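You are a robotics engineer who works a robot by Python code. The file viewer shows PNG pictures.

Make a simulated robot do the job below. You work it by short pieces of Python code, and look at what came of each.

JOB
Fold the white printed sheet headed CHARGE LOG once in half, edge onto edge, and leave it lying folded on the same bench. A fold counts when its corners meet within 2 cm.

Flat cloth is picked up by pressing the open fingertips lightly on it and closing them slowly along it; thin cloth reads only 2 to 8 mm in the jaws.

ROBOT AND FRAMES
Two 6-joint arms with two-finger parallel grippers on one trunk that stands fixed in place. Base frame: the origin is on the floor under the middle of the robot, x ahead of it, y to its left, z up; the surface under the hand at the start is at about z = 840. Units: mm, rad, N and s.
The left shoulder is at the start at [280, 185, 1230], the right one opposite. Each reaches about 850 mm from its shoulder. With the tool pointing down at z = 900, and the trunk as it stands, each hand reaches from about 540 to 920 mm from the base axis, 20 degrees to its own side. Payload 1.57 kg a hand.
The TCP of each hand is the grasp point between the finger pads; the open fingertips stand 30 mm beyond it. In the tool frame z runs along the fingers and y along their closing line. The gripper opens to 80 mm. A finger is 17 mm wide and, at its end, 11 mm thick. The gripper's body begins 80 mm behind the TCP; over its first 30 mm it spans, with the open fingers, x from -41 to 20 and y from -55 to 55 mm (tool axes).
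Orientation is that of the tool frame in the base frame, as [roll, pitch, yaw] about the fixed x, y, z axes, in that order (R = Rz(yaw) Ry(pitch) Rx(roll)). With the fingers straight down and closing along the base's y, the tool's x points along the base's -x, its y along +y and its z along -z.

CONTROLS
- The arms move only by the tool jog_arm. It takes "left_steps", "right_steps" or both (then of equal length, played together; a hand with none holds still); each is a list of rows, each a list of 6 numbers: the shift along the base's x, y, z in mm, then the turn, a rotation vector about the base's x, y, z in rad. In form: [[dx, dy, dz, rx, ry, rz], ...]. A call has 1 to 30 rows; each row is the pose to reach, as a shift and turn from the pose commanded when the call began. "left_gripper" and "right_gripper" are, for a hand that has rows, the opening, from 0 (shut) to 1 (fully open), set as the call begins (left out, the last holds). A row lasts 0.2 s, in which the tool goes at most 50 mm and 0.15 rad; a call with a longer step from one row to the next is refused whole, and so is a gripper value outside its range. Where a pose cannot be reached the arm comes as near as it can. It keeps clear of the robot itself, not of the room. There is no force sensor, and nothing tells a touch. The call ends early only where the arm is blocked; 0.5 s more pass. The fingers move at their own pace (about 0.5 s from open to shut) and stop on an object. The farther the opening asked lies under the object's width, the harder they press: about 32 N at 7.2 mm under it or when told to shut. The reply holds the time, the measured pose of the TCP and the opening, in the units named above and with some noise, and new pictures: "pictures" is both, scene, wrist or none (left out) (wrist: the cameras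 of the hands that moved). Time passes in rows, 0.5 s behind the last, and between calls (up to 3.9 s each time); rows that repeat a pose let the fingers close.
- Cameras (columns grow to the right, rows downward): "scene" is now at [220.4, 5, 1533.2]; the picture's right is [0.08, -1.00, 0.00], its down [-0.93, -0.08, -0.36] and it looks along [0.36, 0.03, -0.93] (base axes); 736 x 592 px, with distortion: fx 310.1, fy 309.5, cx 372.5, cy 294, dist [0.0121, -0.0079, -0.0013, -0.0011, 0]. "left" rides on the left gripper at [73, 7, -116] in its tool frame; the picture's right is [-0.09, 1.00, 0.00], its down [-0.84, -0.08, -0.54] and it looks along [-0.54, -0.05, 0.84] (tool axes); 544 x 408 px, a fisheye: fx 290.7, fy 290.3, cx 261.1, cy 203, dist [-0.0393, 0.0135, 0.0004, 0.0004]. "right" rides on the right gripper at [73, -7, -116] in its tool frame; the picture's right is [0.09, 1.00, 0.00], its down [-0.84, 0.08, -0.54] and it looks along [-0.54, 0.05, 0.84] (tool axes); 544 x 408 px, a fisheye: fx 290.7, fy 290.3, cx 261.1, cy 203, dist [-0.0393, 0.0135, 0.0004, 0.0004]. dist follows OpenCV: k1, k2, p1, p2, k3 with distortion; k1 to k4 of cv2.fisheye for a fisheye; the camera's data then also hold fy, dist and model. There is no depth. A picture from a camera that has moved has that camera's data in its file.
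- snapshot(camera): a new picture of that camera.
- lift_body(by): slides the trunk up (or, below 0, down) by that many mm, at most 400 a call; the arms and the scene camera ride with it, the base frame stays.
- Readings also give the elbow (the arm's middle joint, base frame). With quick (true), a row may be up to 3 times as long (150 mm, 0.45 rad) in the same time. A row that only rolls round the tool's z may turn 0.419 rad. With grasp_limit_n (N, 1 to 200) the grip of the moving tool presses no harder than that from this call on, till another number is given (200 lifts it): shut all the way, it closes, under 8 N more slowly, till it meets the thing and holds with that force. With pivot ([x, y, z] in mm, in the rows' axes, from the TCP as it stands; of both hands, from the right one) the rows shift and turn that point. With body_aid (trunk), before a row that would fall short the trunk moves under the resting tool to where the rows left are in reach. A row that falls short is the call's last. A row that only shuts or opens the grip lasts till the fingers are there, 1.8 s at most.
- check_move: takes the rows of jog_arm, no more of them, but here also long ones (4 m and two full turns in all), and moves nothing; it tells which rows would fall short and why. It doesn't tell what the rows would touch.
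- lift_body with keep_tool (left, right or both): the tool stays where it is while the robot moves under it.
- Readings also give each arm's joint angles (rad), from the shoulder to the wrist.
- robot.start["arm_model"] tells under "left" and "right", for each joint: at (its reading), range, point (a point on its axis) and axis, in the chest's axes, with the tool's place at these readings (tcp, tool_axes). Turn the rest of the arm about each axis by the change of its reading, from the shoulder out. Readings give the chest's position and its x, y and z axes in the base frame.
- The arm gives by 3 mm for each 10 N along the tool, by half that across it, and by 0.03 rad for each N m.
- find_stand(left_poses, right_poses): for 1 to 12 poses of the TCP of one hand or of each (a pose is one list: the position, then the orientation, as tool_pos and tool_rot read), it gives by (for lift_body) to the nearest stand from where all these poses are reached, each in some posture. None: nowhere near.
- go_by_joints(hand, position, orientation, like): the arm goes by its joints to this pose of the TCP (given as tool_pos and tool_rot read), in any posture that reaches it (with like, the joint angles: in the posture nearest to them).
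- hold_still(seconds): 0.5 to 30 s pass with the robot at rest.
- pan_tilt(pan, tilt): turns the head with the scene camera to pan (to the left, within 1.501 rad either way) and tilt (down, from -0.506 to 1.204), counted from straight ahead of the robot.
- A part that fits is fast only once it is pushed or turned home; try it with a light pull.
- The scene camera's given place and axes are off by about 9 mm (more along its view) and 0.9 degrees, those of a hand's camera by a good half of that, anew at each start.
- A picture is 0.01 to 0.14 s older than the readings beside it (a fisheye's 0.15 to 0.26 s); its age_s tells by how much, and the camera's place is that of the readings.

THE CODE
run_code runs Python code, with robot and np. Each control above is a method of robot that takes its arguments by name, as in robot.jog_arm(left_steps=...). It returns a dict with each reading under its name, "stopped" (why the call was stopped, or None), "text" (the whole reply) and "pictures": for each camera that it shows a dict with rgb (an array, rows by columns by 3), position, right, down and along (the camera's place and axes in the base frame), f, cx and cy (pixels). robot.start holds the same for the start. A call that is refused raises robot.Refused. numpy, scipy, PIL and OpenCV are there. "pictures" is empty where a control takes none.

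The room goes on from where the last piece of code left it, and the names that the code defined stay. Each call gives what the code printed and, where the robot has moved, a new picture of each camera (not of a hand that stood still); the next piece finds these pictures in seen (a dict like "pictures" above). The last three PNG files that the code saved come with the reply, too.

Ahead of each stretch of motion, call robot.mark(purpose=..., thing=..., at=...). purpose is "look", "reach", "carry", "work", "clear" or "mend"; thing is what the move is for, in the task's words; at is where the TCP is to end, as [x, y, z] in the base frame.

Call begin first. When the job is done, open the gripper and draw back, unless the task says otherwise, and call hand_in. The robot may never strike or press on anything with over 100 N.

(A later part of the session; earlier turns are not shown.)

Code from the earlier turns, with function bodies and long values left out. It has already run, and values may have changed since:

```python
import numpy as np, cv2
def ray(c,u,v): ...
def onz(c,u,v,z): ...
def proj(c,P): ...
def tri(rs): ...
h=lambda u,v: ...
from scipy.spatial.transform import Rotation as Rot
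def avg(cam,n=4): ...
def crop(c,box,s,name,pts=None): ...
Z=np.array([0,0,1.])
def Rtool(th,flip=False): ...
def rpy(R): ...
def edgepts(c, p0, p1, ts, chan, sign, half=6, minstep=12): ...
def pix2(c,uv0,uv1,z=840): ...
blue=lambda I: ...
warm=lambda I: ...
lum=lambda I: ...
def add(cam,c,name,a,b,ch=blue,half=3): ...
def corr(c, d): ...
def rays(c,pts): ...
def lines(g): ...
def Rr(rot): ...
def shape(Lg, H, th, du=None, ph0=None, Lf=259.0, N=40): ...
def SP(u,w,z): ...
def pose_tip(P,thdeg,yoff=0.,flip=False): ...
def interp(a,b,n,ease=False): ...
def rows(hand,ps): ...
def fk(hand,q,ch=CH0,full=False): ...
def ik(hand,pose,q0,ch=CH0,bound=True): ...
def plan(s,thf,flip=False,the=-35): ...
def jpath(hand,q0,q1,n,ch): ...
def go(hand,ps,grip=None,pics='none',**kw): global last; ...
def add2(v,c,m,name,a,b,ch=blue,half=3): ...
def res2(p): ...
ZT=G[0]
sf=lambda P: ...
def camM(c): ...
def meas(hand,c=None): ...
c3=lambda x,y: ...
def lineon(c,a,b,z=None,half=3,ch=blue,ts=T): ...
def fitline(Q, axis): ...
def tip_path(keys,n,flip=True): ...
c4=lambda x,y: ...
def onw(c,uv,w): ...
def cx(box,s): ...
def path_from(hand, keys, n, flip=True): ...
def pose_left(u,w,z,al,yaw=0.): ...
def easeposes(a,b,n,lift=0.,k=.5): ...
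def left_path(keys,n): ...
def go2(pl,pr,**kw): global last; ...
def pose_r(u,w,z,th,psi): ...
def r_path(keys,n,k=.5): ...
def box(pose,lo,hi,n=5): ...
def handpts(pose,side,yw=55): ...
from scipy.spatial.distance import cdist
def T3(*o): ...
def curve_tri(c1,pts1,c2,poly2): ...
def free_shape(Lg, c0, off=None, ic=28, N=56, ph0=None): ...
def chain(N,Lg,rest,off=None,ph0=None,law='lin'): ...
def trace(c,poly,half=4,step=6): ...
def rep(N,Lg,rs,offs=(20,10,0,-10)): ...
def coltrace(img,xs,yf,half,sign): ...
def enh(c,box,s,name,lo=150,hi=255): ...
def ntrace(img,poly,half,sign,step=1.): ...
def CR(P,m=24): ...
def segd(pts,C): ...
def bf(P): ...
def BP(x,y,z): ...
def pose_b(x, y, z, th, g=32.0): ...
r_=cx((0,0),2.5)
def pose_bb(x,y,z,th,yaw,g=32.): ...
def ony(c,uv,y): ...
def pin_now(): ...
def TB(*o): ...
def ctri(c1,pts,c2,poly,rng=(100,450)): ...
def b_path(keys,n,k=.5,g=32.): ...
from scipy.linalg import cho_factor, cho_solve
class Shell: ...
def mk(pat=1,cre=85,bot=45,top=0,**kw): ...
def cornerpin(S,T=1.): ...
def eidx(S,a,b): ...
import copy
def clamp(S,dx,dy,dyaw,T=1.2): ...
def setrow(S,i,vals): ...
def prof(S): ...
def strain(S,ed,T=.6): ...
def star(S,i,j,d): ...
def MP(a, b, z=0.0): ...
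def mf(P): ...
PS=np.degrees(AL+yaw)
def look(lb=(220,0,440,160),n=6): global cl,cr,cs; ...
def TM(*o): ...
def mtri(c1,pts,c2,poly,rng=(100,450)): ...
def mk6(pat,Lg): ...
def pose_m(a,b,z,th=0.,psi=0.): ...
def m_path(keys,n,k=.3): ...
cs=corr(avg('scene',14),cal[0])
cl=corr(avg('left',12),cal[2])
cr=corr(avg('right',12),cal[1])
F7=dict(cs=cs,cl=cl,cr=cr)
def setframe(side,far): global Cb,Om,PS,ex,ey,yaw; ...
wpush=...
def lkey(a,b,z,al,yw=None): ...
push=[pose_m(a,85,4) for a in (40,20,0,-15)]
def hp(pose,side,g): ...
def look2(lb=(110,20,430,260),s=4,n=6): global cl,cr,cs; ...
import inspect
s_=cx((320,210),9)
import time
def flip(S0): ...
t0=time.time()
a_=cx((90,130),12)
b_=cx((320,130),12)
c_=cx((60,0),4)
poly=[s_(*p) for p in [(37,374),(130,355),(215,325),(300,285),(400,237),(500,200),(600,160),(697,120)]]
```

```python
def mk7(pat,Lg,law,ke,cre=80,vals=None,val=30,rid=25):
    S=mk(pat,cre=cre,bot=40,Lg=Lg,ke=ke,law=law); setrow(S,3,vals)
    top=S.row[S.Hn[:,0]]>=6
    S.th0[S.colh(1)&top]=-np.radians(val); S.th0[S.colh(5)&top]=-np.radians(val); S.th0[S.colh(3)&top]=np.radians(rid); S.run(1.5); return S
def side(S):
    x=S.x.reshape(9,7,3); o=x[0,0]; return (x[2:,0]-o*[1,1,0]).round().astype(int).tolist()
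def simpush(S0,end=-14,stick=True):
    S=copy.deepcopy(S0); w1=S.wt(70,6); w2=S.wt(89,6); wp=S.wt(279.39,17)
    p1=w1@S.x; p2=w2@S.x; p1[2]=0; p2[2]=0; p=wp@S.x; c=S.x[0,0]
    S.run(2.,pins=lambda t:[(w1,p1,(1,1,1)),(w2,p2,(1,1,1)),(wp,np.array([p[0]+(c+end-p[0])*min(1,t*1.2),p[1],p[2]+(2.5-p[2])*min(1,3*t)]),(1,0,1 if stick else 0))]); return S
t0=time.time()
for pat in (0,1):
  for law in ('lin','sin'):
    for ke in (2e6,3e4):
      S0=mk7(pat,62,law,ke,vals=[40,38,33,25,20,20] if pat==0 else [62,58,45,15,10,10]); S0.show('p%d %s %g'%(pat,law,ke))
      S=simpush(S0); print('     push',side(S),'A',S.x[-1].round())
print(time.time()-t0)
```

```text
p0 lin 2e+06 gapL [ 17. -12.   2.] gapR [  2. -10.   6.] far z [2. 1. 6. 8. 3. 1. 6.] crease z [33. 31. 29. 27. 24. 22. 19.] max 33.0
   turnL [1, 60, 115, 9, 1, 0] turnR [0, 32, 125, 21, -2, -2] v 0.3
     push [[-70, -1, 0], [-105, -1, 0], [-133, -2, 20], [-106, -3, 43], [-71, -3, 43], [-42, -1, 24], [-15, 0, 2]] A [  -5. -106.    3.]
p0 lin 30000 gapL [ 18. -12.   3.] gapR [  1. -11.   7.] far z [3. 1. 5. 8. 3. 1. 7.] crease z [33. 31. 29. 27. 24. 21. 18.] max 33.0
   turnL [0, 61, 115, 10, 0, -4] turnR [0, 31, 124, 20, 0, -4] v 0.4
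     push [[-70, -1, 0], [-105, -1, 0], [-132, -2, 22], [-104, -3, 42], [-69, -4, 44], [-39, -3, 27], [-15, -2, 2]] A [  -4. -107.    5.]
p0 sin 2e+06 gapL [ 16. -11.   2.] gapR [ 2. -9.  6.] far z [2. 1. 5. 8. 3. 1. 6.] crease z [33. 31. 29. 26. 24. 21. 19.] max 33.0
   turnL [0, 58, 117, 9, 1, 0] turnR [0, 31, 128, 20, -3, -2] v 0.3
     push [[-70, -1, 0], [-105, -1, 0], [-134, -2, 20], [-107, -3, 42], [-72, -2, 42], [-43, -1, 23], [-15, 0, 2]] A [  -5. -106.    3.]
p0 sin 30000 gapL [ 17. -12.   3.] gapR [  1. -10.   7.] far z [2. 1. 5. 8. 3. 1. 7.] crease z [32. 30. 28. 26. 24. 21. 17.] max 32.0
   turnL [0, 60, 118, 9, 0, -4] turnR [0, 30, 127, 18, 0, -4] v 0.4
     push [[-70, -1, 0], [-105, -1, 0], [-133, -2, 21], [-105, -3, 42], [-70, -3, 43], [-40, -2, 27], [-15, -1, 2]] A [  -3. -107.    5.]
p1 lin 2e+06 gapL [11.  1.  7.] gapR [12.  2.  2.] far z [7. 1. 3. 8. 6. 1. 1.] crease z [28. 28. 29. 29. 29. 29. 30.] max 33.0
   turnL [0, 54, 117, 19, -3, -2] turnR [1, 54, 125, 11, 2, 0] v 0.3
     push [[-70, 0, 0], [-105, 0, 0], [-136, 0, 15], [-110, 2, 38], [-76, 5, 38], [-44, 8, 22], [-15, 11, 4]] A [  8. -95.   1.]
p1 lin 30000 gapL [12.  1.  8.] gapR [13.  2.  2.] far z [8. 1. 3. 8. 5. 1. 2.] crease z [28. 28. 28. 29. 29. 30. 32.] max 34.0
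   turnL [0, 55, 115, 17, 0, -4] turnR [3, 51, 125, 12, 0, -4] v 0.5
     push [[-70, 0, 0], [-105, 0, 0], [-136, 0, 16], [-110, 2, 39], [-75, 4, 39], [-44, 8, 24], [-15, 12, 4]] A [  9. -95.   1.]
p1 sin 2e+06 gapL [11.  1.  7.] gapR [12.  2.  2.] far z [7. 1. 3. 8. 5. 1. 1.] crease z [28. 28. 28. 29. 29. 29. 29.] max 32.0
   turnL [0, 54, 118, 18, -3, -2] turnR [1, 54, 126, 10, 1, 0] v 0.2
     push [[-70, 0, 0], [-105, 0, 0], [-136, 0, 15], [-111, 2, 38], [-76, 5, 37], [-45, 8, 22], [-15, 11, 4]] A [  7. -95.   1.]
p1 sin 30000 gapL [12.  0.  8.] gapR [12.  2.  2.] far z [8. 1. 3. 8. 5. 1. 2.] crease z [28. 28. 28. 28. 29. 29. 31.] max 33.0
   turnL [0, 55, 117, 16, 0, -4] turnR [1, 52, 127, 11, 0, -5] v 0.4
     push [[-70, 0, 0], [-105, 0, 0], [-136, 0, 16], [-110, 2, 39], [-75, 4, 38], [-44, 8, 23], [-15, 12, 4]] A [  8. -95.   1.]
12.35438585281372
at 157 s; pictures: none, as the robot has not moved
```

```python
import multiprocessing
print(multiprocessing.cpu_count())
I=cl['rgb'].astype(float)
e=ntrace(I[...,2],[c_(*p) for p in [(197,775),(225,690),(255,605),(275,530),(290,440),(303,345),(325,265),(355,200),(380,140),(400,78)]],2.5,1,step=4)
for Aa in (1.,5.):
    Bp=MP(11.3,100.6,0); Ap=MP(Aa,-111,0); n=np.cross(Ap-Bp,Z); out=[]
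    for p in e:
        o,d=ray(cl,*p); out.append(mf(o+d*((Bp-o)@n)/(d@n))[1:].round(1).tolist())
    print(out[::2])
e=ntrace(I[...,2],[c_(*p) for p in [(915,745),(980,725),(1040,695),(1085,660),(1098,635)]],2.,-1,step=3)
out=[]
for p in e:
    o,d=ray(cl,*p); Bp=MP(0,106.3,0); Ap=MP(-120,107.5,0); n=np.cross(Ap-Bp,Z); out.append(mf(o+d*((Bp-o)@n)/(d@n))[[0,2]].round(1).tolist())
print(out)
```

```text
2
[[98.3, 10.3], [92.2, 8.5], [85.9, 6.7], [79.3, 5.0], [72.8, 4.1], [65.8, 2.7], [58.9, 2.1], [51.8, 1.5], [44.7, 1.5], [38.2, 3.0], [30.8, 3.5], [23.9, 5.0], [17.0, 6.9], [9.8, 8.7], [1.8, 9.8], [-6.5, 11.2], [-16.6, 10.9], [-27.4, 10.3], [-39.3, 9.5], [-52.1, 8.5], [-65.5, 7.9], [-78.5, 8.7], [-92.1, 9.8]]
[[98.3, 10.2], [92.1, 8.3], [85.6, 6.3], [78.9, 4.5], [72.2, 3.3], [65.1, 1.8], [58.0, 0.9], [50.7, 0.2], [43.3, 0.0], [36.6, 1.3], [28.9, 1.6], [21.7, 2.9], [14.5, 4.6], [7.0, 6.3], [-1.5, 7.2], [-10.1, 8.5], [-20.8, 7.9], [-32.3, 6.9], [-45.0, 5.8], [-58.7, 4.5], [-73.1, 3.5], [-87.1, 3.9], [-101.9, 4.7]]
[[-100.9, 3.9], [-102.5, 4.8], [-104.1, 5.3], [-105.7, 6.1], [-107.3, 6.5], [-108.8, 7.5], [-110.2, 8.9], [-111.7, 9.9], [-113.2, 10.8], [-114.6, 12.0], [-115.9, 13.6], [-117.1, 15.2], [-118.4, 16.7], [-119.5, 18.6], [-120.7, 20.2], [-121.6, 22.1], [-122.4, 24.1], [-122.8, 26.8]]
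at 157 s; pictures: none, as the robot has not moved
```

```python
def energy(S,pins,hess=True):
    n=S.n; th,g=S.ang(); d=th-S.th0
    if getattr(S,'agn',None) is not None:
        sa=np.sqrt(th**2+.05**2); d=np.where(S.agn,sa-np.abs(S.th0),d); g=g*np.where(S.agn,th/sa,1)[:,None,None]
    if S.law=='lin': E=.5*(S.k*d*d).sum(); M=S.k*d
    else: E=(S.k*(1-np.cos(d))).sum(); M=S.k*np.sin(d)
    e=S.x[S.E[:,1]]-S.x[S.E[:,0]]; l=np.linalg.norm(e,axis=1); e=e/l[:,None]; T=S.ke*(l-S.L); E+=.5*(T*(l-S.L)).sum()
    pen=np.maximum(np.where(S.row>S.nu//2,1.5,0.)-S.x[:,2],0); kc=5e3; E+=(S.m*S.x[:,2]).sum()+.5*kc*(pen**2).sum()
    pp=[]
    for w,tg,mask in pins:
        p=w@S.x
        for a in range(3):
            if mask[a]==1 or (mask[a]==2 and p[a]>tg[a]) or (mask[a]==3 and p[a]<tg[a]): E+=.5*5e4*(p[a]-tg[a])**2; pp.append((w,a,p[a]-tg[a]))
    if not hess: return E
    Jh=np.zeros((len(th),n,3)); Jh[np.arange(len(th))[:,None],S.Hn]=g; Jh=Jh.reshape(len(th),-1)
    G=Jh.T@M; H=Jh.T@(S.k[:,None]*Jh); G=G.reshape(n,3); np.add.at(G,S.E[:,1],T[:,None]*e); np.add.at(G,S.E[:,0],-T[:,None]*e); G[:,2]+=S.m-kc*pen; G=G.ravel()
    ee=e[:,:,None]*e[:,None,:]; K=S.ke*ee+(np.maximum(T,0)/l)[:,None,None]*(np.eye(3)-ee)
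    H4=H.reshape(n,3,n,3); a,b=S.E.T; H4[a,:,b,:]-=K; H4[b,:,a,:]-=K; Dg=np.zeros((n,3,3)); np.add.at(Dg,a,K); np.add.at(Dg,b,K); Dg[:,2,2]+=kc*(pen>0); i=np.arange(n); H4[i,:,i,:]+=Dg
    for w,a,dd in pp: G[a::3]+=5e4*w*dd; H[a::3,a::3]+=5e4*np.outer(w,w)
    return E,G,H,th
def solve(S,pins=(),it=60,tol=.01,lam=1.):
    for k in range(it):
        E,G,H,th=energy(S,pins); S.prev=th; H[np.diag_indices(len(G))]+=lam
        dx=-cho_solve(cho_factor(H,check_finite=False),G,check_finite=False).reshape(-1,3); m=np.abs(dx).max()
        if m>3: dx*=3/m
        x0=S.x; al=1.
        while al>.01:
            S.x=x0+al*dx
            if energy(S,pins,False)<E: break
            al*=.5
        if m<tol: break
    return k
def pinL(S): return [(S.wt(70,5),np.array([-70,103,0.]),(1,1,1)),(S.wt(88,5),np.array([-88,103,0.]),(0,1,1))]
def setp(S,p):
    S.k=S.k0*(p[0]/65)**3; S.th0[:]=0; S.th0[S.rowh(4)]=np.radians(np.linspace(p[1],p[2],6)); setrow(S,3,np.interp(np.arange(6),[0,1.67,3.33,5],p[3:7])); setrow(S,5,np.linspace(p[7],p[8],6))
    last_=(S.row[S.Hn[:,0]]==7)
    for j in range(1,6): S.th0[S.colh(j)&last_]=np.radians(p[8+j])
def states(S,p,X=None):
    setp(S,p); out=[]
    wp=S.wt(279.39,15)
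    for k in range(2):
        pins=S.pl+([(wp,np.array([-15,0,3.]),(1,0,1))] if k else [])
        if X is not None: S.x=X[k].copy(); S.prev=X[k+2]; solve(S,pins,40,.005)
        elif k==0: S.fold({3:55,4:118,5:20}); solve(S,pins,150)
        else:
            q=wp@S.x
            for t in np.linspace(.1,1,10): solve(S,S.pl+[(wp,q+t*(np.array([-15,0,3.])-q),(1,0,1))],20)
            solve(S,pins,80)
        out.append((S.x.copy(),S.ang()[0]))
    return [out[0][0],out[1][0],out[0][1],out[1][1]]
off=np.array([3.3,2.,.7]); camS=mf(ray(cs,300,300)[0])
def onray(P,px):  # misfit to the scene ray, which is tied to C
    o,d=ray(cs,*s_(*px)); A=mf(o); D=mf(o+d*100)-A; D/=np.linalg.norm(D); v=P-off-A; return (v-D*(v@D))[:2]
def resid(X,p):
    x=X[0].reshape(9,7,3); y=X[1].reshape(9,7,3); r=[]
    r+=list((x[8,0]-[14.6,102.6,11.2])*1.5); r+=list(x[5:8,0,2]-[34.5,29,20.5]); r+=list(x[4,0]-[-119,110,34]); r+=[x[3,0,2]-5.5]
    r+=list((x[8,1:,2]-[2.5,3,11,8.5,5.5,7])*.7); r+=list(onray(x[8,6],(697,120))*.7); r+=list(onray(x[4,6],(922,443))*.7); r+=[(x[4,6,2]-28)*.4]
    r+=list((y[8,0]-[-16,95,3])*.5); r+=list((y[5:8,0,2]-[27.5,33,34])*.7); r+=list((y[4,0]-[-132,110,20])*.7); r+=list(onray(y[8,6],(710,74))*.4); r+=list(onray(y[4,6],(937,480))*.5)
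    r+=[(p[1]-p[2])*.05,p[7]*.04,p[8]*.04]+list(p[9:]*.015)+list(np.diff(p[3:7])*.015)
    return np.array(r)
def newS(pat,law='lin'):
    S=Shell(pat=pat,Lg=65,ke=1e5,law=law); S.k0=S.k.copy(); S.pl=pinL(S); return S
def fit(S,p,nit=6):
    X=states(S,p); r=resid(X,p); mu=.003
    for it in range(nit):
        h=np.r_[2,np.full(13,4.)]; J=np.array([(resid(states(S,p+h[i]*np.eye(14)[i],X),p+h[i]*np.eye(14)[i])-r)/h[i] for i in range(14)]).T
        for k in range(4):
            q=p-np.linalg.solve(J.T@J+mu*np.diag(np.r_[4,np.ones(13)]),J.T@r); q[1:3]=np.minimum(q[1:3],175); Y=states(S,q,states(S,q,X)); r2=resid(Y,q)
            if r2@r2<r@r: p,X,r=q,Y,r2; mu*=.5; break
            mu*=5
        else: break
    return p,X,r
t0=time.time(); FITS={}
for pat in (0,1):
    S=newS(pat); p,X,r=fit(S,np.array([65,125,125,80,70,40,20,0,0,-40,-20,50,-20,-20.]),4); FITS[pat]=(S,p,X,r); print(pat,p.round(),(r@r).round(),r.round().astype(int),time.time()-t0)
```

```text
0 [ 89.  88. 131. -31.  70.  78.  30.   2. -32. -70. -72.  37. -12. -13.] 225.0 [ 2  0  0 -4 -3  1 -3 -3 -1 -3 -1 -1  1 -1  1  1  4  1 -2  0 -1  0  5 -1  7  5 -4 -2  0  0 -3  2 -3  1 -2  0 -1 -1 -1  1  0  0  2  0 -1] 4.3151514530181885
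1 [100. 117. 140.  43.  70.  54.   1.  -2. -20. -27. -10.  50. -13. -21.] 1157.0 [ -1   3  -7 -10 -10  -8  -5  -2  -6  -6  -1  -1  -2  -4  -4  -4  -1   1  -2   0   1   2   3   1   2   2  -6  -3   5  -3 -17   1 -16   3  -1   0  -1   0   0
   1   0   0   0   0  -1] 7.2029194831848145
at 157 s; pictures: none, as the robot has not moved
```

```python
t0=time.time()
for pat in (0,1,2,3):
  for p0 in ([65,125,125,80,70,40,20,0,0,-40,-20,50,-20,-20.],[85,140,140,70,70,70,70,10,10,-20,-40,70,-40,-20.]):
    S=newS(pat); p,X,r=fit(S,np.array(p0),8); print(pat,p.round(),(r@r).round(),round(time.time()-t0))
    if pat not in FITS or r@r<FITS[pat][3]@FITS[pat][3]: FITS[pat]=(S,p,X,r)
for pat in FITS:
    S,p,X,r=FITS[pat]; print(pat,r.round().astype(int)); S.x=X[1]; print(side(S))
```

```text
0 [ 88.  86. 133. -37.  71.  82.  29.   2. -36. -70. -72.  33.  -7. -13.] 222.0 7
0 [ 86.  79. 146. -64.  74. 100.  25.   8. -67. -65. -68.  32.   5. -12.] 213.0 15
1 [100. 117. 140.  43.  70.  54.   1.  -2. -20. -27. -10.  50. -13. -21.] 1157.0 19
1 [ 72.  63. 138.  72.   8.  10.  -2. -41. -35. -32.  14.  85.  45. -14.] 405.0 26
2 [100.  95. 119.  20.  70.  54.   7.   1. -36. -54. -42.  35. -17. -38.] 341.0 34
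2 [ 81.  77. 118.  25.  35.  21.  22.   1. -77. -46. -97.  50. -55. -48.] 357.0 40
3 [103.  99. 119.  23.  65.  54.   7.  -7. -23. -28. -41.  20. -17. -23.] 350.0 49
3 [101.  95. 130. -16.  95.  84. -25.  13. -56. -84. -16.  18.   2. -34.] 307.0 59
0 [ 2  0  0 -3 -3  1 -3 -3  0 -2 -1 -1  0  0  1  1  3  0  0  0  0  0  5 -1  6  5 -4 -2  0  0 -3  1 -2  0 -3  0 -3 -1 -1  0  0  0  2  0 -1]
[[-70, 4, -1], [-104, 6, 3], [-135, 7, 21], [-104, 5, 37], [-69, 5, 40], [-36, 3, 28], [-15, 1, 1]]
1 [ 2  0 -3 -5  0  0 -2 -1 -4 -6  0  1  0  0 -3 -4 -3  0 -2 -1  2  1  9  1  3  7 -3 -2 -1 -2 -6  7 -2  0 -4 -2 -1  0  0  1  1  0 -1  0  0]
[[-70, 1, 0], [-105, 2, -1], [-135, 2, 17], [-104, 2, 32], [-71, 1, 44], [-39, 3, 29], [-15, 6, 4]]
2 [ 4  2  1 -4 -3 -1 -3 -2 -3 -4  0  3  2  0 -2  1  3  1 -1 -1  1  1  7  0  5  6 -4 -2  0 -1 -6  5 -3  0 -1  0 -1 -1 -1  1  0 -1  1  0 -1]
[[-70, 4, 0], [-105, 6, 1], [-134, 7, 19], [-103, 6, 35], [-69, 6, 42], [-37, 6, 28], [-12, 6, 3]]
3 [ 3  1  2 -3 -2  1 -3 -2 -3 -5 -1  1  0  0  0  1  2  0 -1 -1  1  1  8  0  7  5 -4 -3  0 -1 -6  5 -2  0 -2  1 -2 -1  0  0  0 -1  2  0 -2]
[[-70, 4, 0], [-105, 5, 0], [-135, 6, 19], [-105, 6, 37], [-70, 6, 39], [-37, 6, 29], [-13, 7, 3]]
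at 157 s; pictures: none, as the robot has not moved
```

```python
def freeS(pat,**kw):
    S,p,X,r=FITS[pat]; S=copy.deepcopy(S); setp(S,p); S.x=X[0].copy(); S.prev=X[2]; return S
def rpt(S,tag):
    x=S.x.reshape(9,7,3); L=x[8,0]-x[0,0]; R=x[8,6]-x[0,6]
    print(tag,'L',L.round(),np.linalg.norm(L).round(1),'R',R.round(),np.linalg.norm(R).round(1),'head z',x[8,:,2].round(),'side z',x[4:,0,2].round(),'max',x[...,2].max().round())
pf=lambda S:[(S.wt(5,5),np.array([-5,103,0.]),(1,1,0)),(S.wt(5,200),np.array([-5,0,0.]),(1,0,0))]
for pat in (0,1,2,3):
    S=freeS(pat); solve(S,pf(S),200); rpt(S,'p%d base'%pat)
    for row,v in ((7,[30,25,0]),(7,[60,55,20]),(7,[100,90,40]),(5,[30,25,0]),(5,[60,55,20]),(6,[30,25,0]),(6,[60,55,20])):
        T=copy.deepcopy(S); T.th0[np.where(T.rowh(row))[0][:3]]+=np.radians(v); solve(T,pf(T),250); rpt(T,'   row%d %s'%(row,v))
```

```text
p0 base L [ 26. -13.  16.] 32.7 R [10. -9.  1.] 13.6 head z [15.  2.  1.  9.  4.  1.  1.] side z [52. 45. 36. 28. 15.] max 52.0
   row7 [30, 25, 0] L [ 24. -12.  16.] 31.5 R [10. -9.  1.] 13.5 head z [15.  3.  1.  9.  4.  1.  1.] side z [52. 44. 36. 32. 15.] max 52.0
   row7 [60, 55, 20] L [12. -8.  6.] 16.3 R [ 9. -8.  1.] 12.3 head z [6. 1. 2. 7. 4. 1. 1.] side z [49. 43. 36. 33.  6.] max 49.0
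   row7 [100, 90, 40] L [-2. -7.  4.] 8.4 R [ 9. -6.  1.] 10.7 head z [4. 1. 2. 6. 3. 1. 1.] side z [46. 41. 36. 37.  4.] max 46.0
   row5 [30, 25, 0] L [ 22. -11.  17.] 29.9 R [11. -7.  1.] 12.7 head z [16.  3.  1.  8.  4.  1.  1.] side z [50. 49. 38. 30. 16.] max 50.0
   row5 [60, 55, 20] L [14. -5. 15.] 20.8 R [11. -2.  1.] 11.8 head z [14.  1.  1.  8.  4.  1.  1.] side z [45. 52. 39. 29. 14.] max 52.0
   row6 [30, 25, 0] L [ 22. -11.  14.] 28.5 R [10. -8.  1.] 12.9 head z [13.  1.  1.  9.  4.  1.  1.] side z [50. 44. 40. 28. 13.] max 50.0
   row6 [60, 55, 20] L [13. -8. 11.] 18.4 R [ 9. -6.  1.] 11.0 head z [10.  1.  1.  9.  5.  1.  1.] side z [47. 45. 47. 30. 10.] max 47.0
p1 base L [16. -5.  8.] 18.7 R [ 6. -3.  1.] 7.1 head z [ 8.  1.  3. 10.  8.  1.  1.] side z [29. 28. 28. 19.  8.] max 34.0
   row7 [30, 25, 0] L [13. -4.  6.] 14.7 R [ 6. -3.  1.] 6.7 head z [ 6.  2.  4. 11.  8.  1.  1.] side z [29. 29. 31. 24.  6.] max 33.0
   row7 [60, 55, 20] L [ 6. -3.  6.] 9.2 R [ 6. -1.  1.] 6.3 head z [ 6.  3.  5. 12.  9.  1.  1.] side z [28. 30. 34. 31.  6.] max 34.0
   row7 [100, 90, 40] L [-5. -2.  8.] 10.1 R [6. 0. 1.] 5.8 head z [ 8.  5.  7. 13. 10.  1.  1.] side z [27. 31. 38. 40.  8.] max 40.0
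   row5 [30, 25, 0] L [13. -5.  7.] 15.7 R [ 5. -2.  1.] 5.9 head z [ 7.  1.  3. 11.  8.  1.  1.] side z [28. 32. 28. 18.  7.] max 32.0
   row5 [60, 55, 20] L [ 8. -3.  7.] 10.6 R [ 4. -1.  1.] 4.5 head z [ 7.  1.  4. 12.  8.  1.  1.] side z [26. 37. 29. 18.  7.] max 37.0
   row6 [30, 25, 0] L [11. -4.  7.] 13.9 R [ 6. -2.  1.] 6.2 head z [ 7.  1.  4. 11.  8.  1.  1.] side z [28. 30. 35. 21.  7.] max 35.0
   row6 [60, 55, 20] L [ 3. -2.  7.] 7.5 R [5. 0. 1.] 5.3 head z [ 6.  1.  5. 12.  9.  1.  1.] side z [27. 33. 43. 23.  6.] max 43.0
p2 base L [18. -5. 11.] 22.0 R [11. -3.  7.] 13.4 head z [11.  2.  5. 13.  7.  1.  6.] side z [33. 31. 26. 19. 11.] max 33.0
   row7 [30, 25, 0] L [15. -4.  8.] 17.9 R [11. -2.  6.] 12.5 head z [ 8.  1.  5. 12.  7.  1.  6.] side z [32. 31. 27. 23.  8.] max 32.0
   row7 [60, 55, 20] L [ 8. -3.  5.] 10.2 R [10. -1.  5.] 10.9 head z [ 5.  1.  5. 11.  7.  1.  4.] side z [31. 31. 30. 30.  5.] max 31.0
   row7 [100, 90, 40] L [-4. -2.  6.] 7.7 R [ 8. -0.  3.] 8.6 head z [ 6.  4.  5. 10.  7.  1.  2.] side z [30. 32. 33. 38.  6.] max 38.0
   row5 [30, 25, 0] L [15. -4. 11.] 18.7 R [11. -1.  6.] 12.6 head z [11.  1.  5. 13.  7.  1.  6.] side z [31. 35. 26. 19. 11.] max 35.0
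   row5 [60, 55, 20] L [ 9. -1. 11.] 13.6 R [10.  1.  6.] 11.6 head z [10.  1.  5. 12.  7.  1.  5.] side z [29. 40. 27. 19. 10.] max 40.0
   row6 [30, 25, 0] L [15. -5. 10.] 18.5 R [10. -2.  5.] 11.8 head z [10.  1.  6. 13.  7.  1.  5.] side z [31. 32. 32. 21. 10.] max 32.0
   row6 [60, 55, 20] L [ 8. -3. 10.] 13.1 R [ 8. -0.  4.] 9.3 head z [ 9.  1.  6. 13.  7.  1.  4.] side z [30. 35. 41. 25.  9.] max 41.0
p3 base L [17. -5. 13.] 22.0 R [10. -3.  7.] 12.8 head z [13.  1.  5. 10.  8.  5.  7.] side z [33. 33. 27. 21. 13.] max 33.0
   row7 [30, 25, 0] L [16. -5. 12.] 20.1 R [10. -3.  6.] 11.7 head z [12.  1.  5. 10.  8.  4.  5.] side z [32. 33. 28. 25. 12.] max 33.0
   row7 [60, 55, 20] L [10. -3.  8.] 13.0 R [ 8. -2.  2.] 9.1 head z [8. 1. 4. 7. 5. 1. 2.] side z [32. 33. 30. 30.  8.] max 33.0
   row7 [100, 90, 40] L [-2. -1.  5.] 5.8 R [ 7. -1.  1.] 7.5 head z [5. 1. 3. 6. 4. 1. 1.] side z [30. 33. 32. 36.  5.] max 36.0
   row5 [30, 25, 0] L [13. -3. 12.] 18.2 R [10. -1.  6.] 11.9 head z [12.  1.  4. 10.  8.  5.  6.] side z [31. 36. 28. 21. 12.] max 36.0
   row5 [60, 55, 20] L [ 7. -0. 11.] 13.1 R [9. 1. 5.] 10.3 head z [11.  1.  4. 10.  8.  3.  5.] side z [28. 41. 30. 21. 11.] max 41.0
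   row6 [30, 25, 0] L [15. -4. 11.] 19.0 R [ 9. -3.  5.] 11.0 head z [11.  1.  4.  9.  7.  3.  5.] side z [32. 34. 32. 21. 11.] max 34.0
   row6 [60, 55, 20] L [ 7. -2.  8.] 10.4 R [ 8. -1.  2.] 7.9 head z [8. 1. 3. 8. 6. 1. 2.] side z [30. 36. 42. 24.  8.] max 42.0
at 157 s; pictures: none, as the robot has not moved
```

```python
n=14
pl=left_path([lkey(-82,101,-3,55),lkey(-82,104,4,55),lkey(-81,114,9,55),lkey(-78,135,22,54),lkey(-45,185,62,52)],n)
# slow start for the pin
pl=[pose_left(*lkey(-82,101,0,55)),pose_left(*lkey(-82,102.5,3,55))]+left_path([lkey(-82,102.5,3,55),lkey(-81,114,8,55),lkey(-78,135,22,54),lkey(-45,185,62,52)],n-2)
pr=m_path([(62,85,12,0,0),(50,84,30,0,0),(15,80,50,0,0),(-15,77,52,0,0)],n,k=.6)
print(robot.check_move(left_steps=rows('left',pl),right_steps=rows('right',pr))['text'][:400])
print([round(cdist(hp(a,'left',9),hp(b,'right',80)).min()) for a,b in zip(pl,pr)])
print([round(cdist(hp(pl[-1],'left',9),hp(pose_m(a,76,z),'right',80)).min()) for a,z in ((-24,40),(-24,2),(-52,2))])
print(robot.check_move(right_steps=rows('right',[pr[-1],pose_m(-24,76,2),pose_m(-52,76,2)]))['text'][:300])
print('left lowest',min(hp(p,'left',9)[:,2].min() for p in pl[3:])-ZT)
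```

```text
every row is in reach
[66, 67, 66, 62, 58, 55, 53, 53, 58, 65, 73, 79, 84, 88]
[89, 67, 67]
every row is in reach
left lowest 7.9053248087327574
at 157 s; pictures: scene
```

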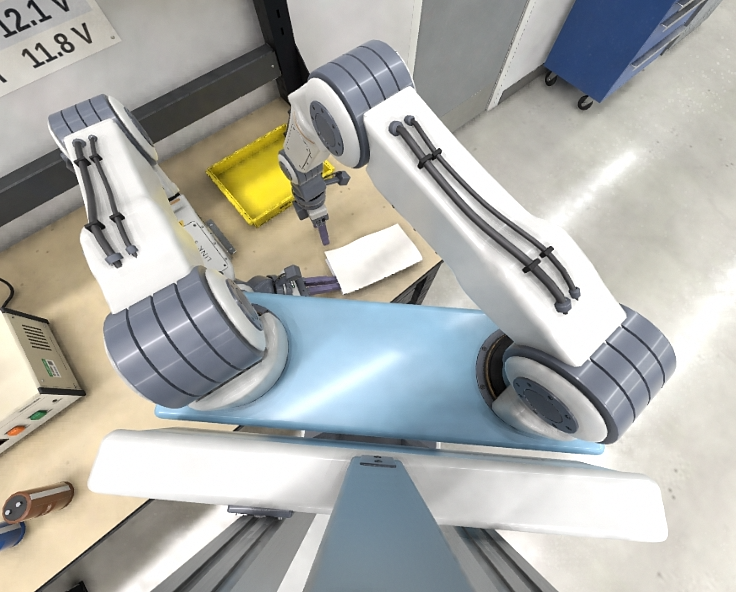

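```python
robot.mark(purpose='reach',thing='CHARGE LOG sheet',at=[float(x) for x in pr[-1][0]])
go2(pl,pr,right_gripper=1.0)
look2((140,20,440,245),4)
```

```text
left None err [-2.3   0.48 -1.56] open 8.5
right None err [-0.74 -0.73 -0.39] open 79.6
tip R [-16.1  76.8  51.6] tip L [-46.7 186.5  60.5]
at 161 s; pictures: scene, right, left, r.png, l.png, s.png
```

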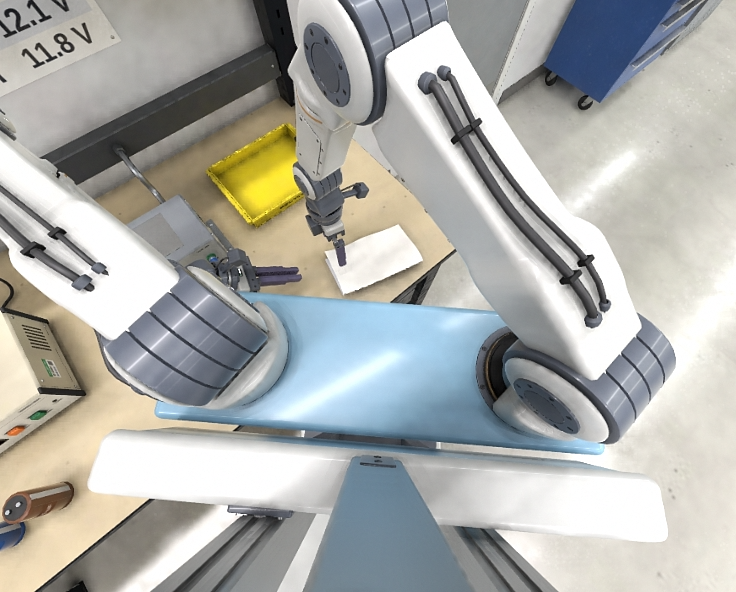

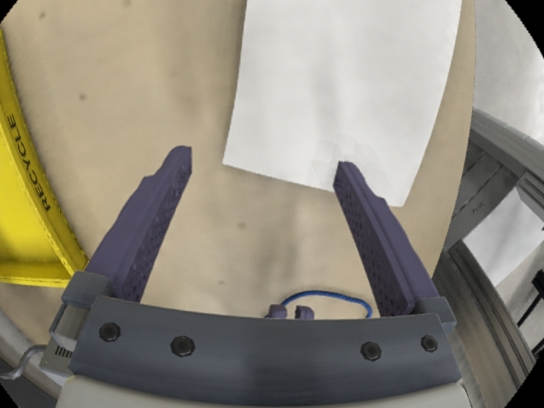

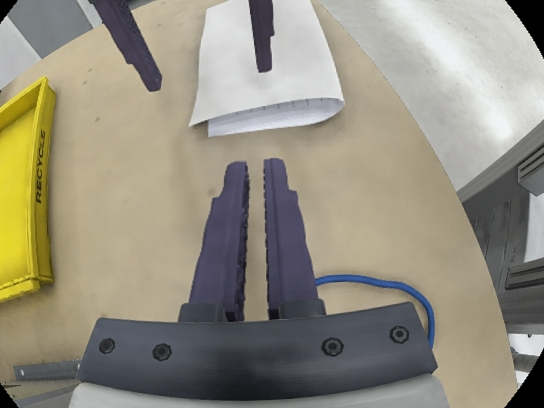

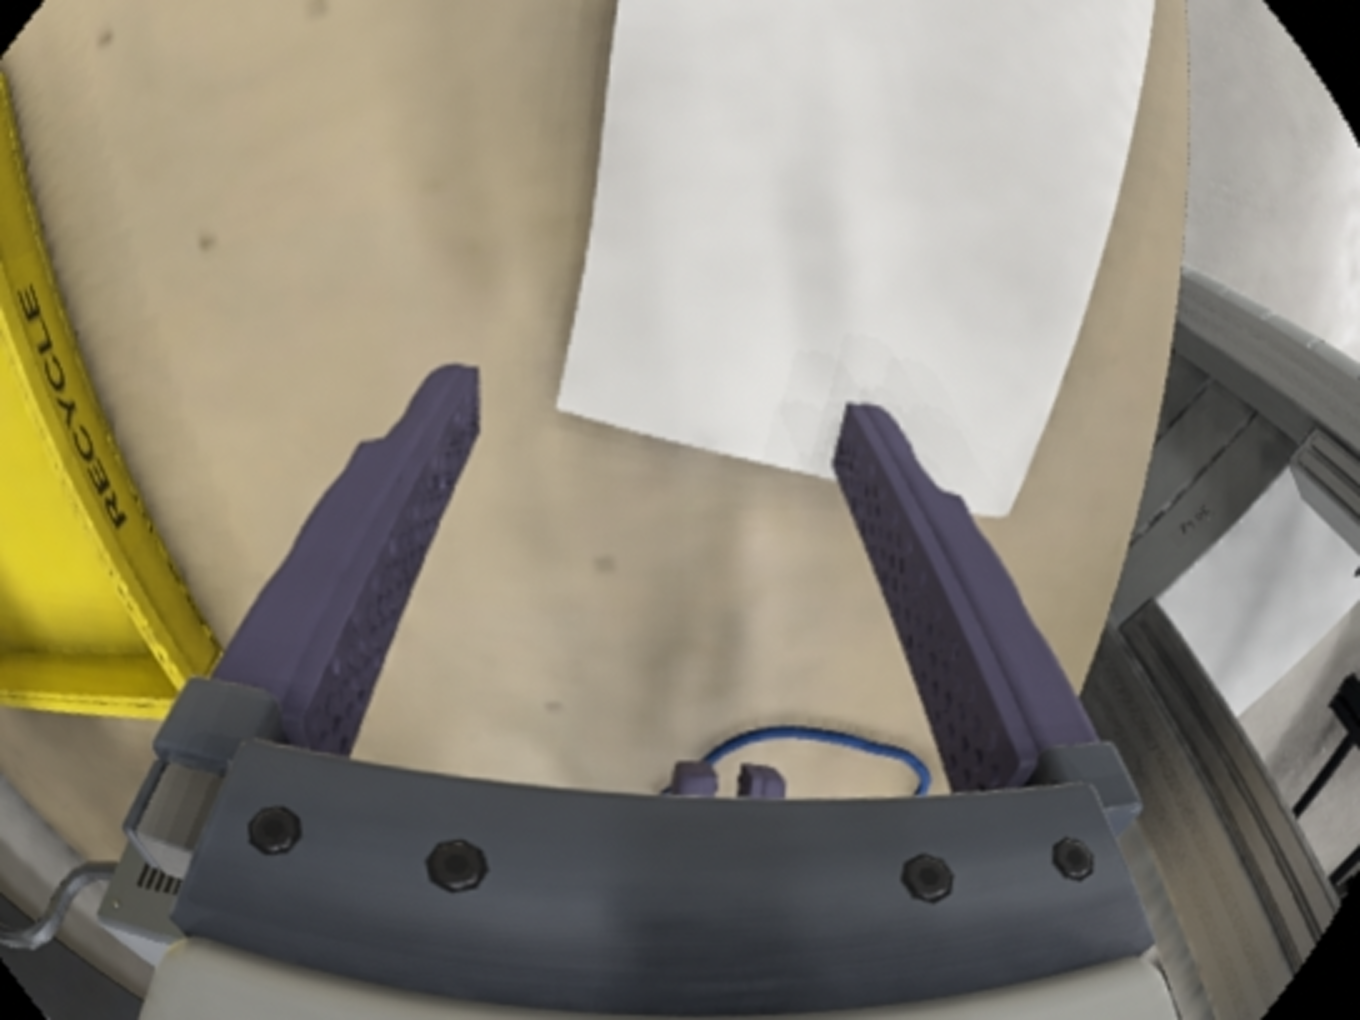

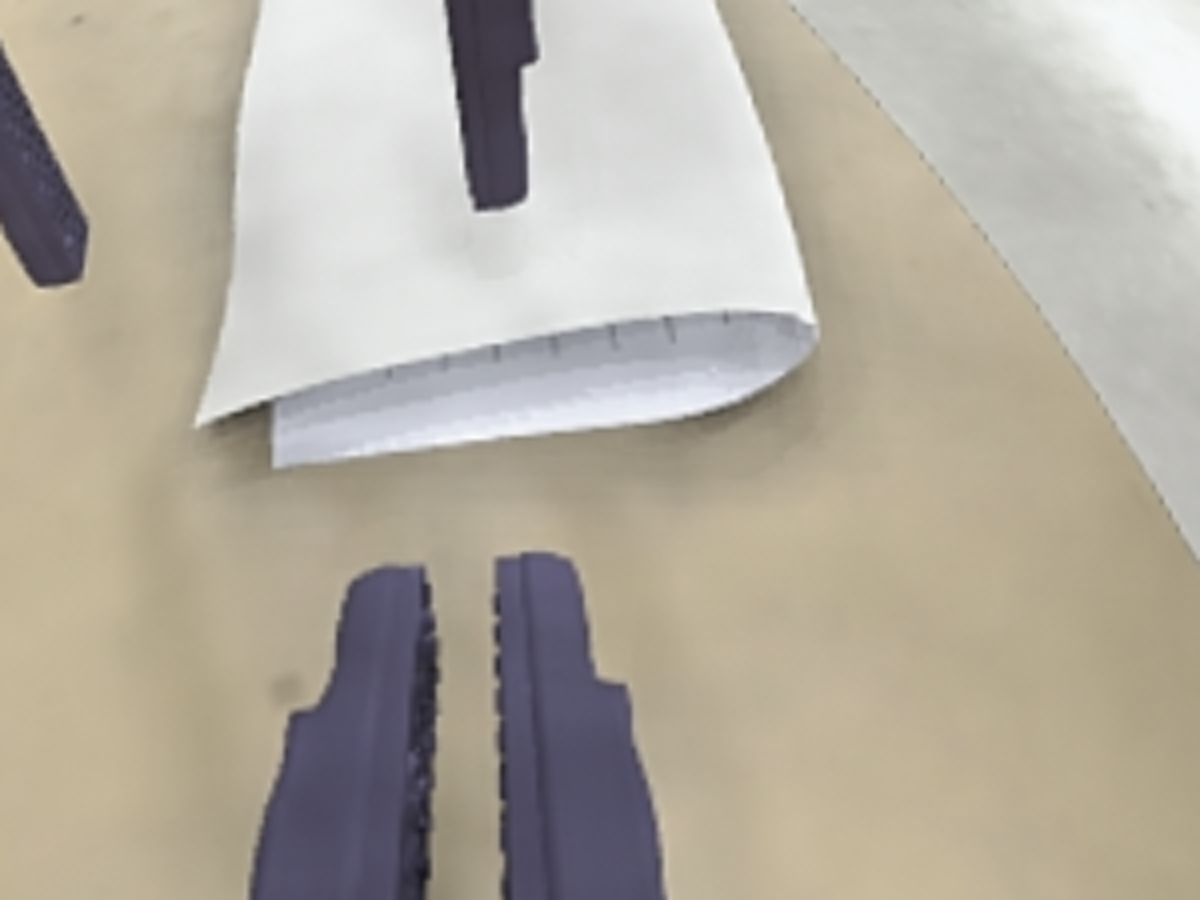

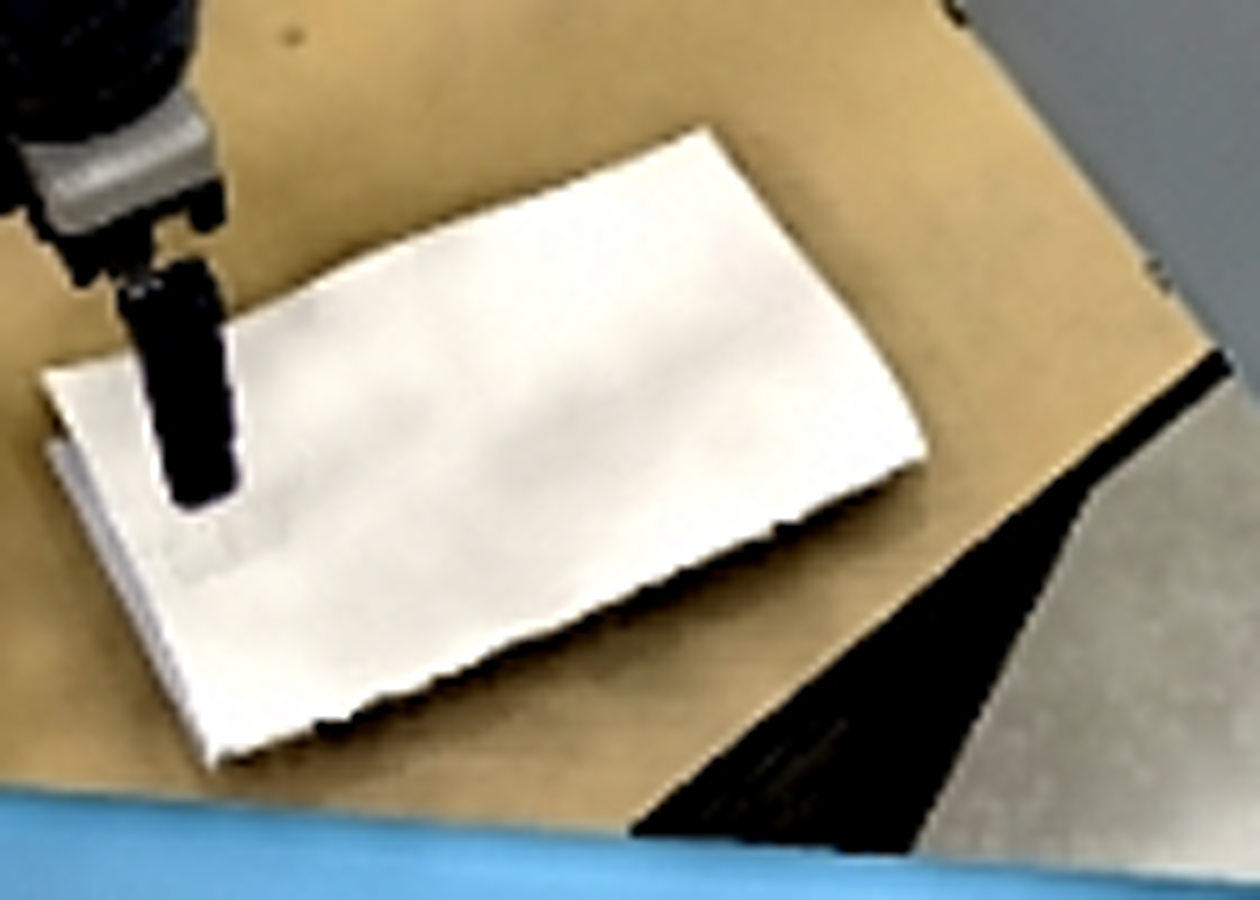

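```python
c_=cx((140,20),4)
B=TM((cl,c_(193,430)),(cr,r_(556,409))); C=mf(onz(cl,*c_(273,468),ZT)); print('B',B,'C',C.round(1),np.linalg.norm(B[0]-C))
print('crease',TM((cl,c_(818,325)),(cr,r_(1007,516))))
print('side',mtri(cl,[c_(*p) for p in [(273,400),(350,377),(450,353),(550,334),(650,317),(730,310),(790,313)]],cr,[r_(556,409),r_(700,448),r_(835,480),r_(970,513),r_(1007,516)]))
print('head',[mf(onz(cr,*r_(*p),ZT+z)).round(1) for p,z in (((572,340),5),((590,250),2),((600,150),5),((618,0),10))])
print('near tip',TM((cl,c_(474,210)),(cr,r_(835,465))),'far tip',TM((cl,c_(83,275)),(cr,r_(479,432))))
F8=dict(cl=cl,cr=cr,cs=cs)
```

```text
B (array([ 14.4, 100.3,   7.9]), [0.4, 0.4]) C [ -2.1 109.    0. ] 20.24011748928583
crease (array([-121.9,  108.6,   31.4]), [0.8, 0.8])
side [[-5.5, 100.8, 14.6], [-23.6, 101.8, 20.0], [-45.3, 102.8, 24.8], [-66.1, 103.9, 28.7], [-86.4, 105.0, 32.6], [-102.5, 106.3, 34.6], [-115.0, 107.3, 33.7]]
head [array([10.7, 79.6,  5. ]), array([ 7.7, 53.6,  2. ]), array([ 7.1, 25.1,  5. ]), array([  6.1, -15.9,  10. ])]
near tip (array([-54.9,  87.1,  51.4]), [1.1, 1.1]) far tip (array([27.3, 86.5, 51.2]), [0.3, 0.3])
at 161 s; pictures: none, as the robot has not moved
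```

```python
print('PS',PS)
def pose_n(an,zn,g,th,b=76):
    # near finger's inner edge at an, its tip at height zn; opening g
    return pose_m(an+g/2,b,zn+(g/2+5)*np.sin(np.radians(th))*np.cos(np.radians(PS)),th,0)
ps=m_path([(-15,77,52,0,0),(-18.5,76,36,1,0),(-19.5,76,30,1.3,0),(-26,76,22,1.3,0),(-32,76,13,1.3,0),(-35,76,6.2,1.3,0)],10)
print(robot.check_move(right_steps=rows('right',ps))['text'][:200])
robot.mark(purpose='work',thing='CHARGE LOG sheet',at=[float(x) for x in ps[-1][0]])
go('right',ps)
look2((160,50,380,200),6)
```

```text
PS -7.1133782074870595
every row is in reach
stopped None t 163.2 pos [565.5 113.8 876.6] err [-0.94 -0.16 -0.48] roterr [1.87 6.9  1.37] open 79.6 q [-0.81  1.12  0.    1.8   0.01  0.2  -1.33]
tip R [-36.   76.5   5.7] tip L [-46.7 186.5  60.5]
at 164 s; pictures: scene, right, r.png, l.png, s.png
```

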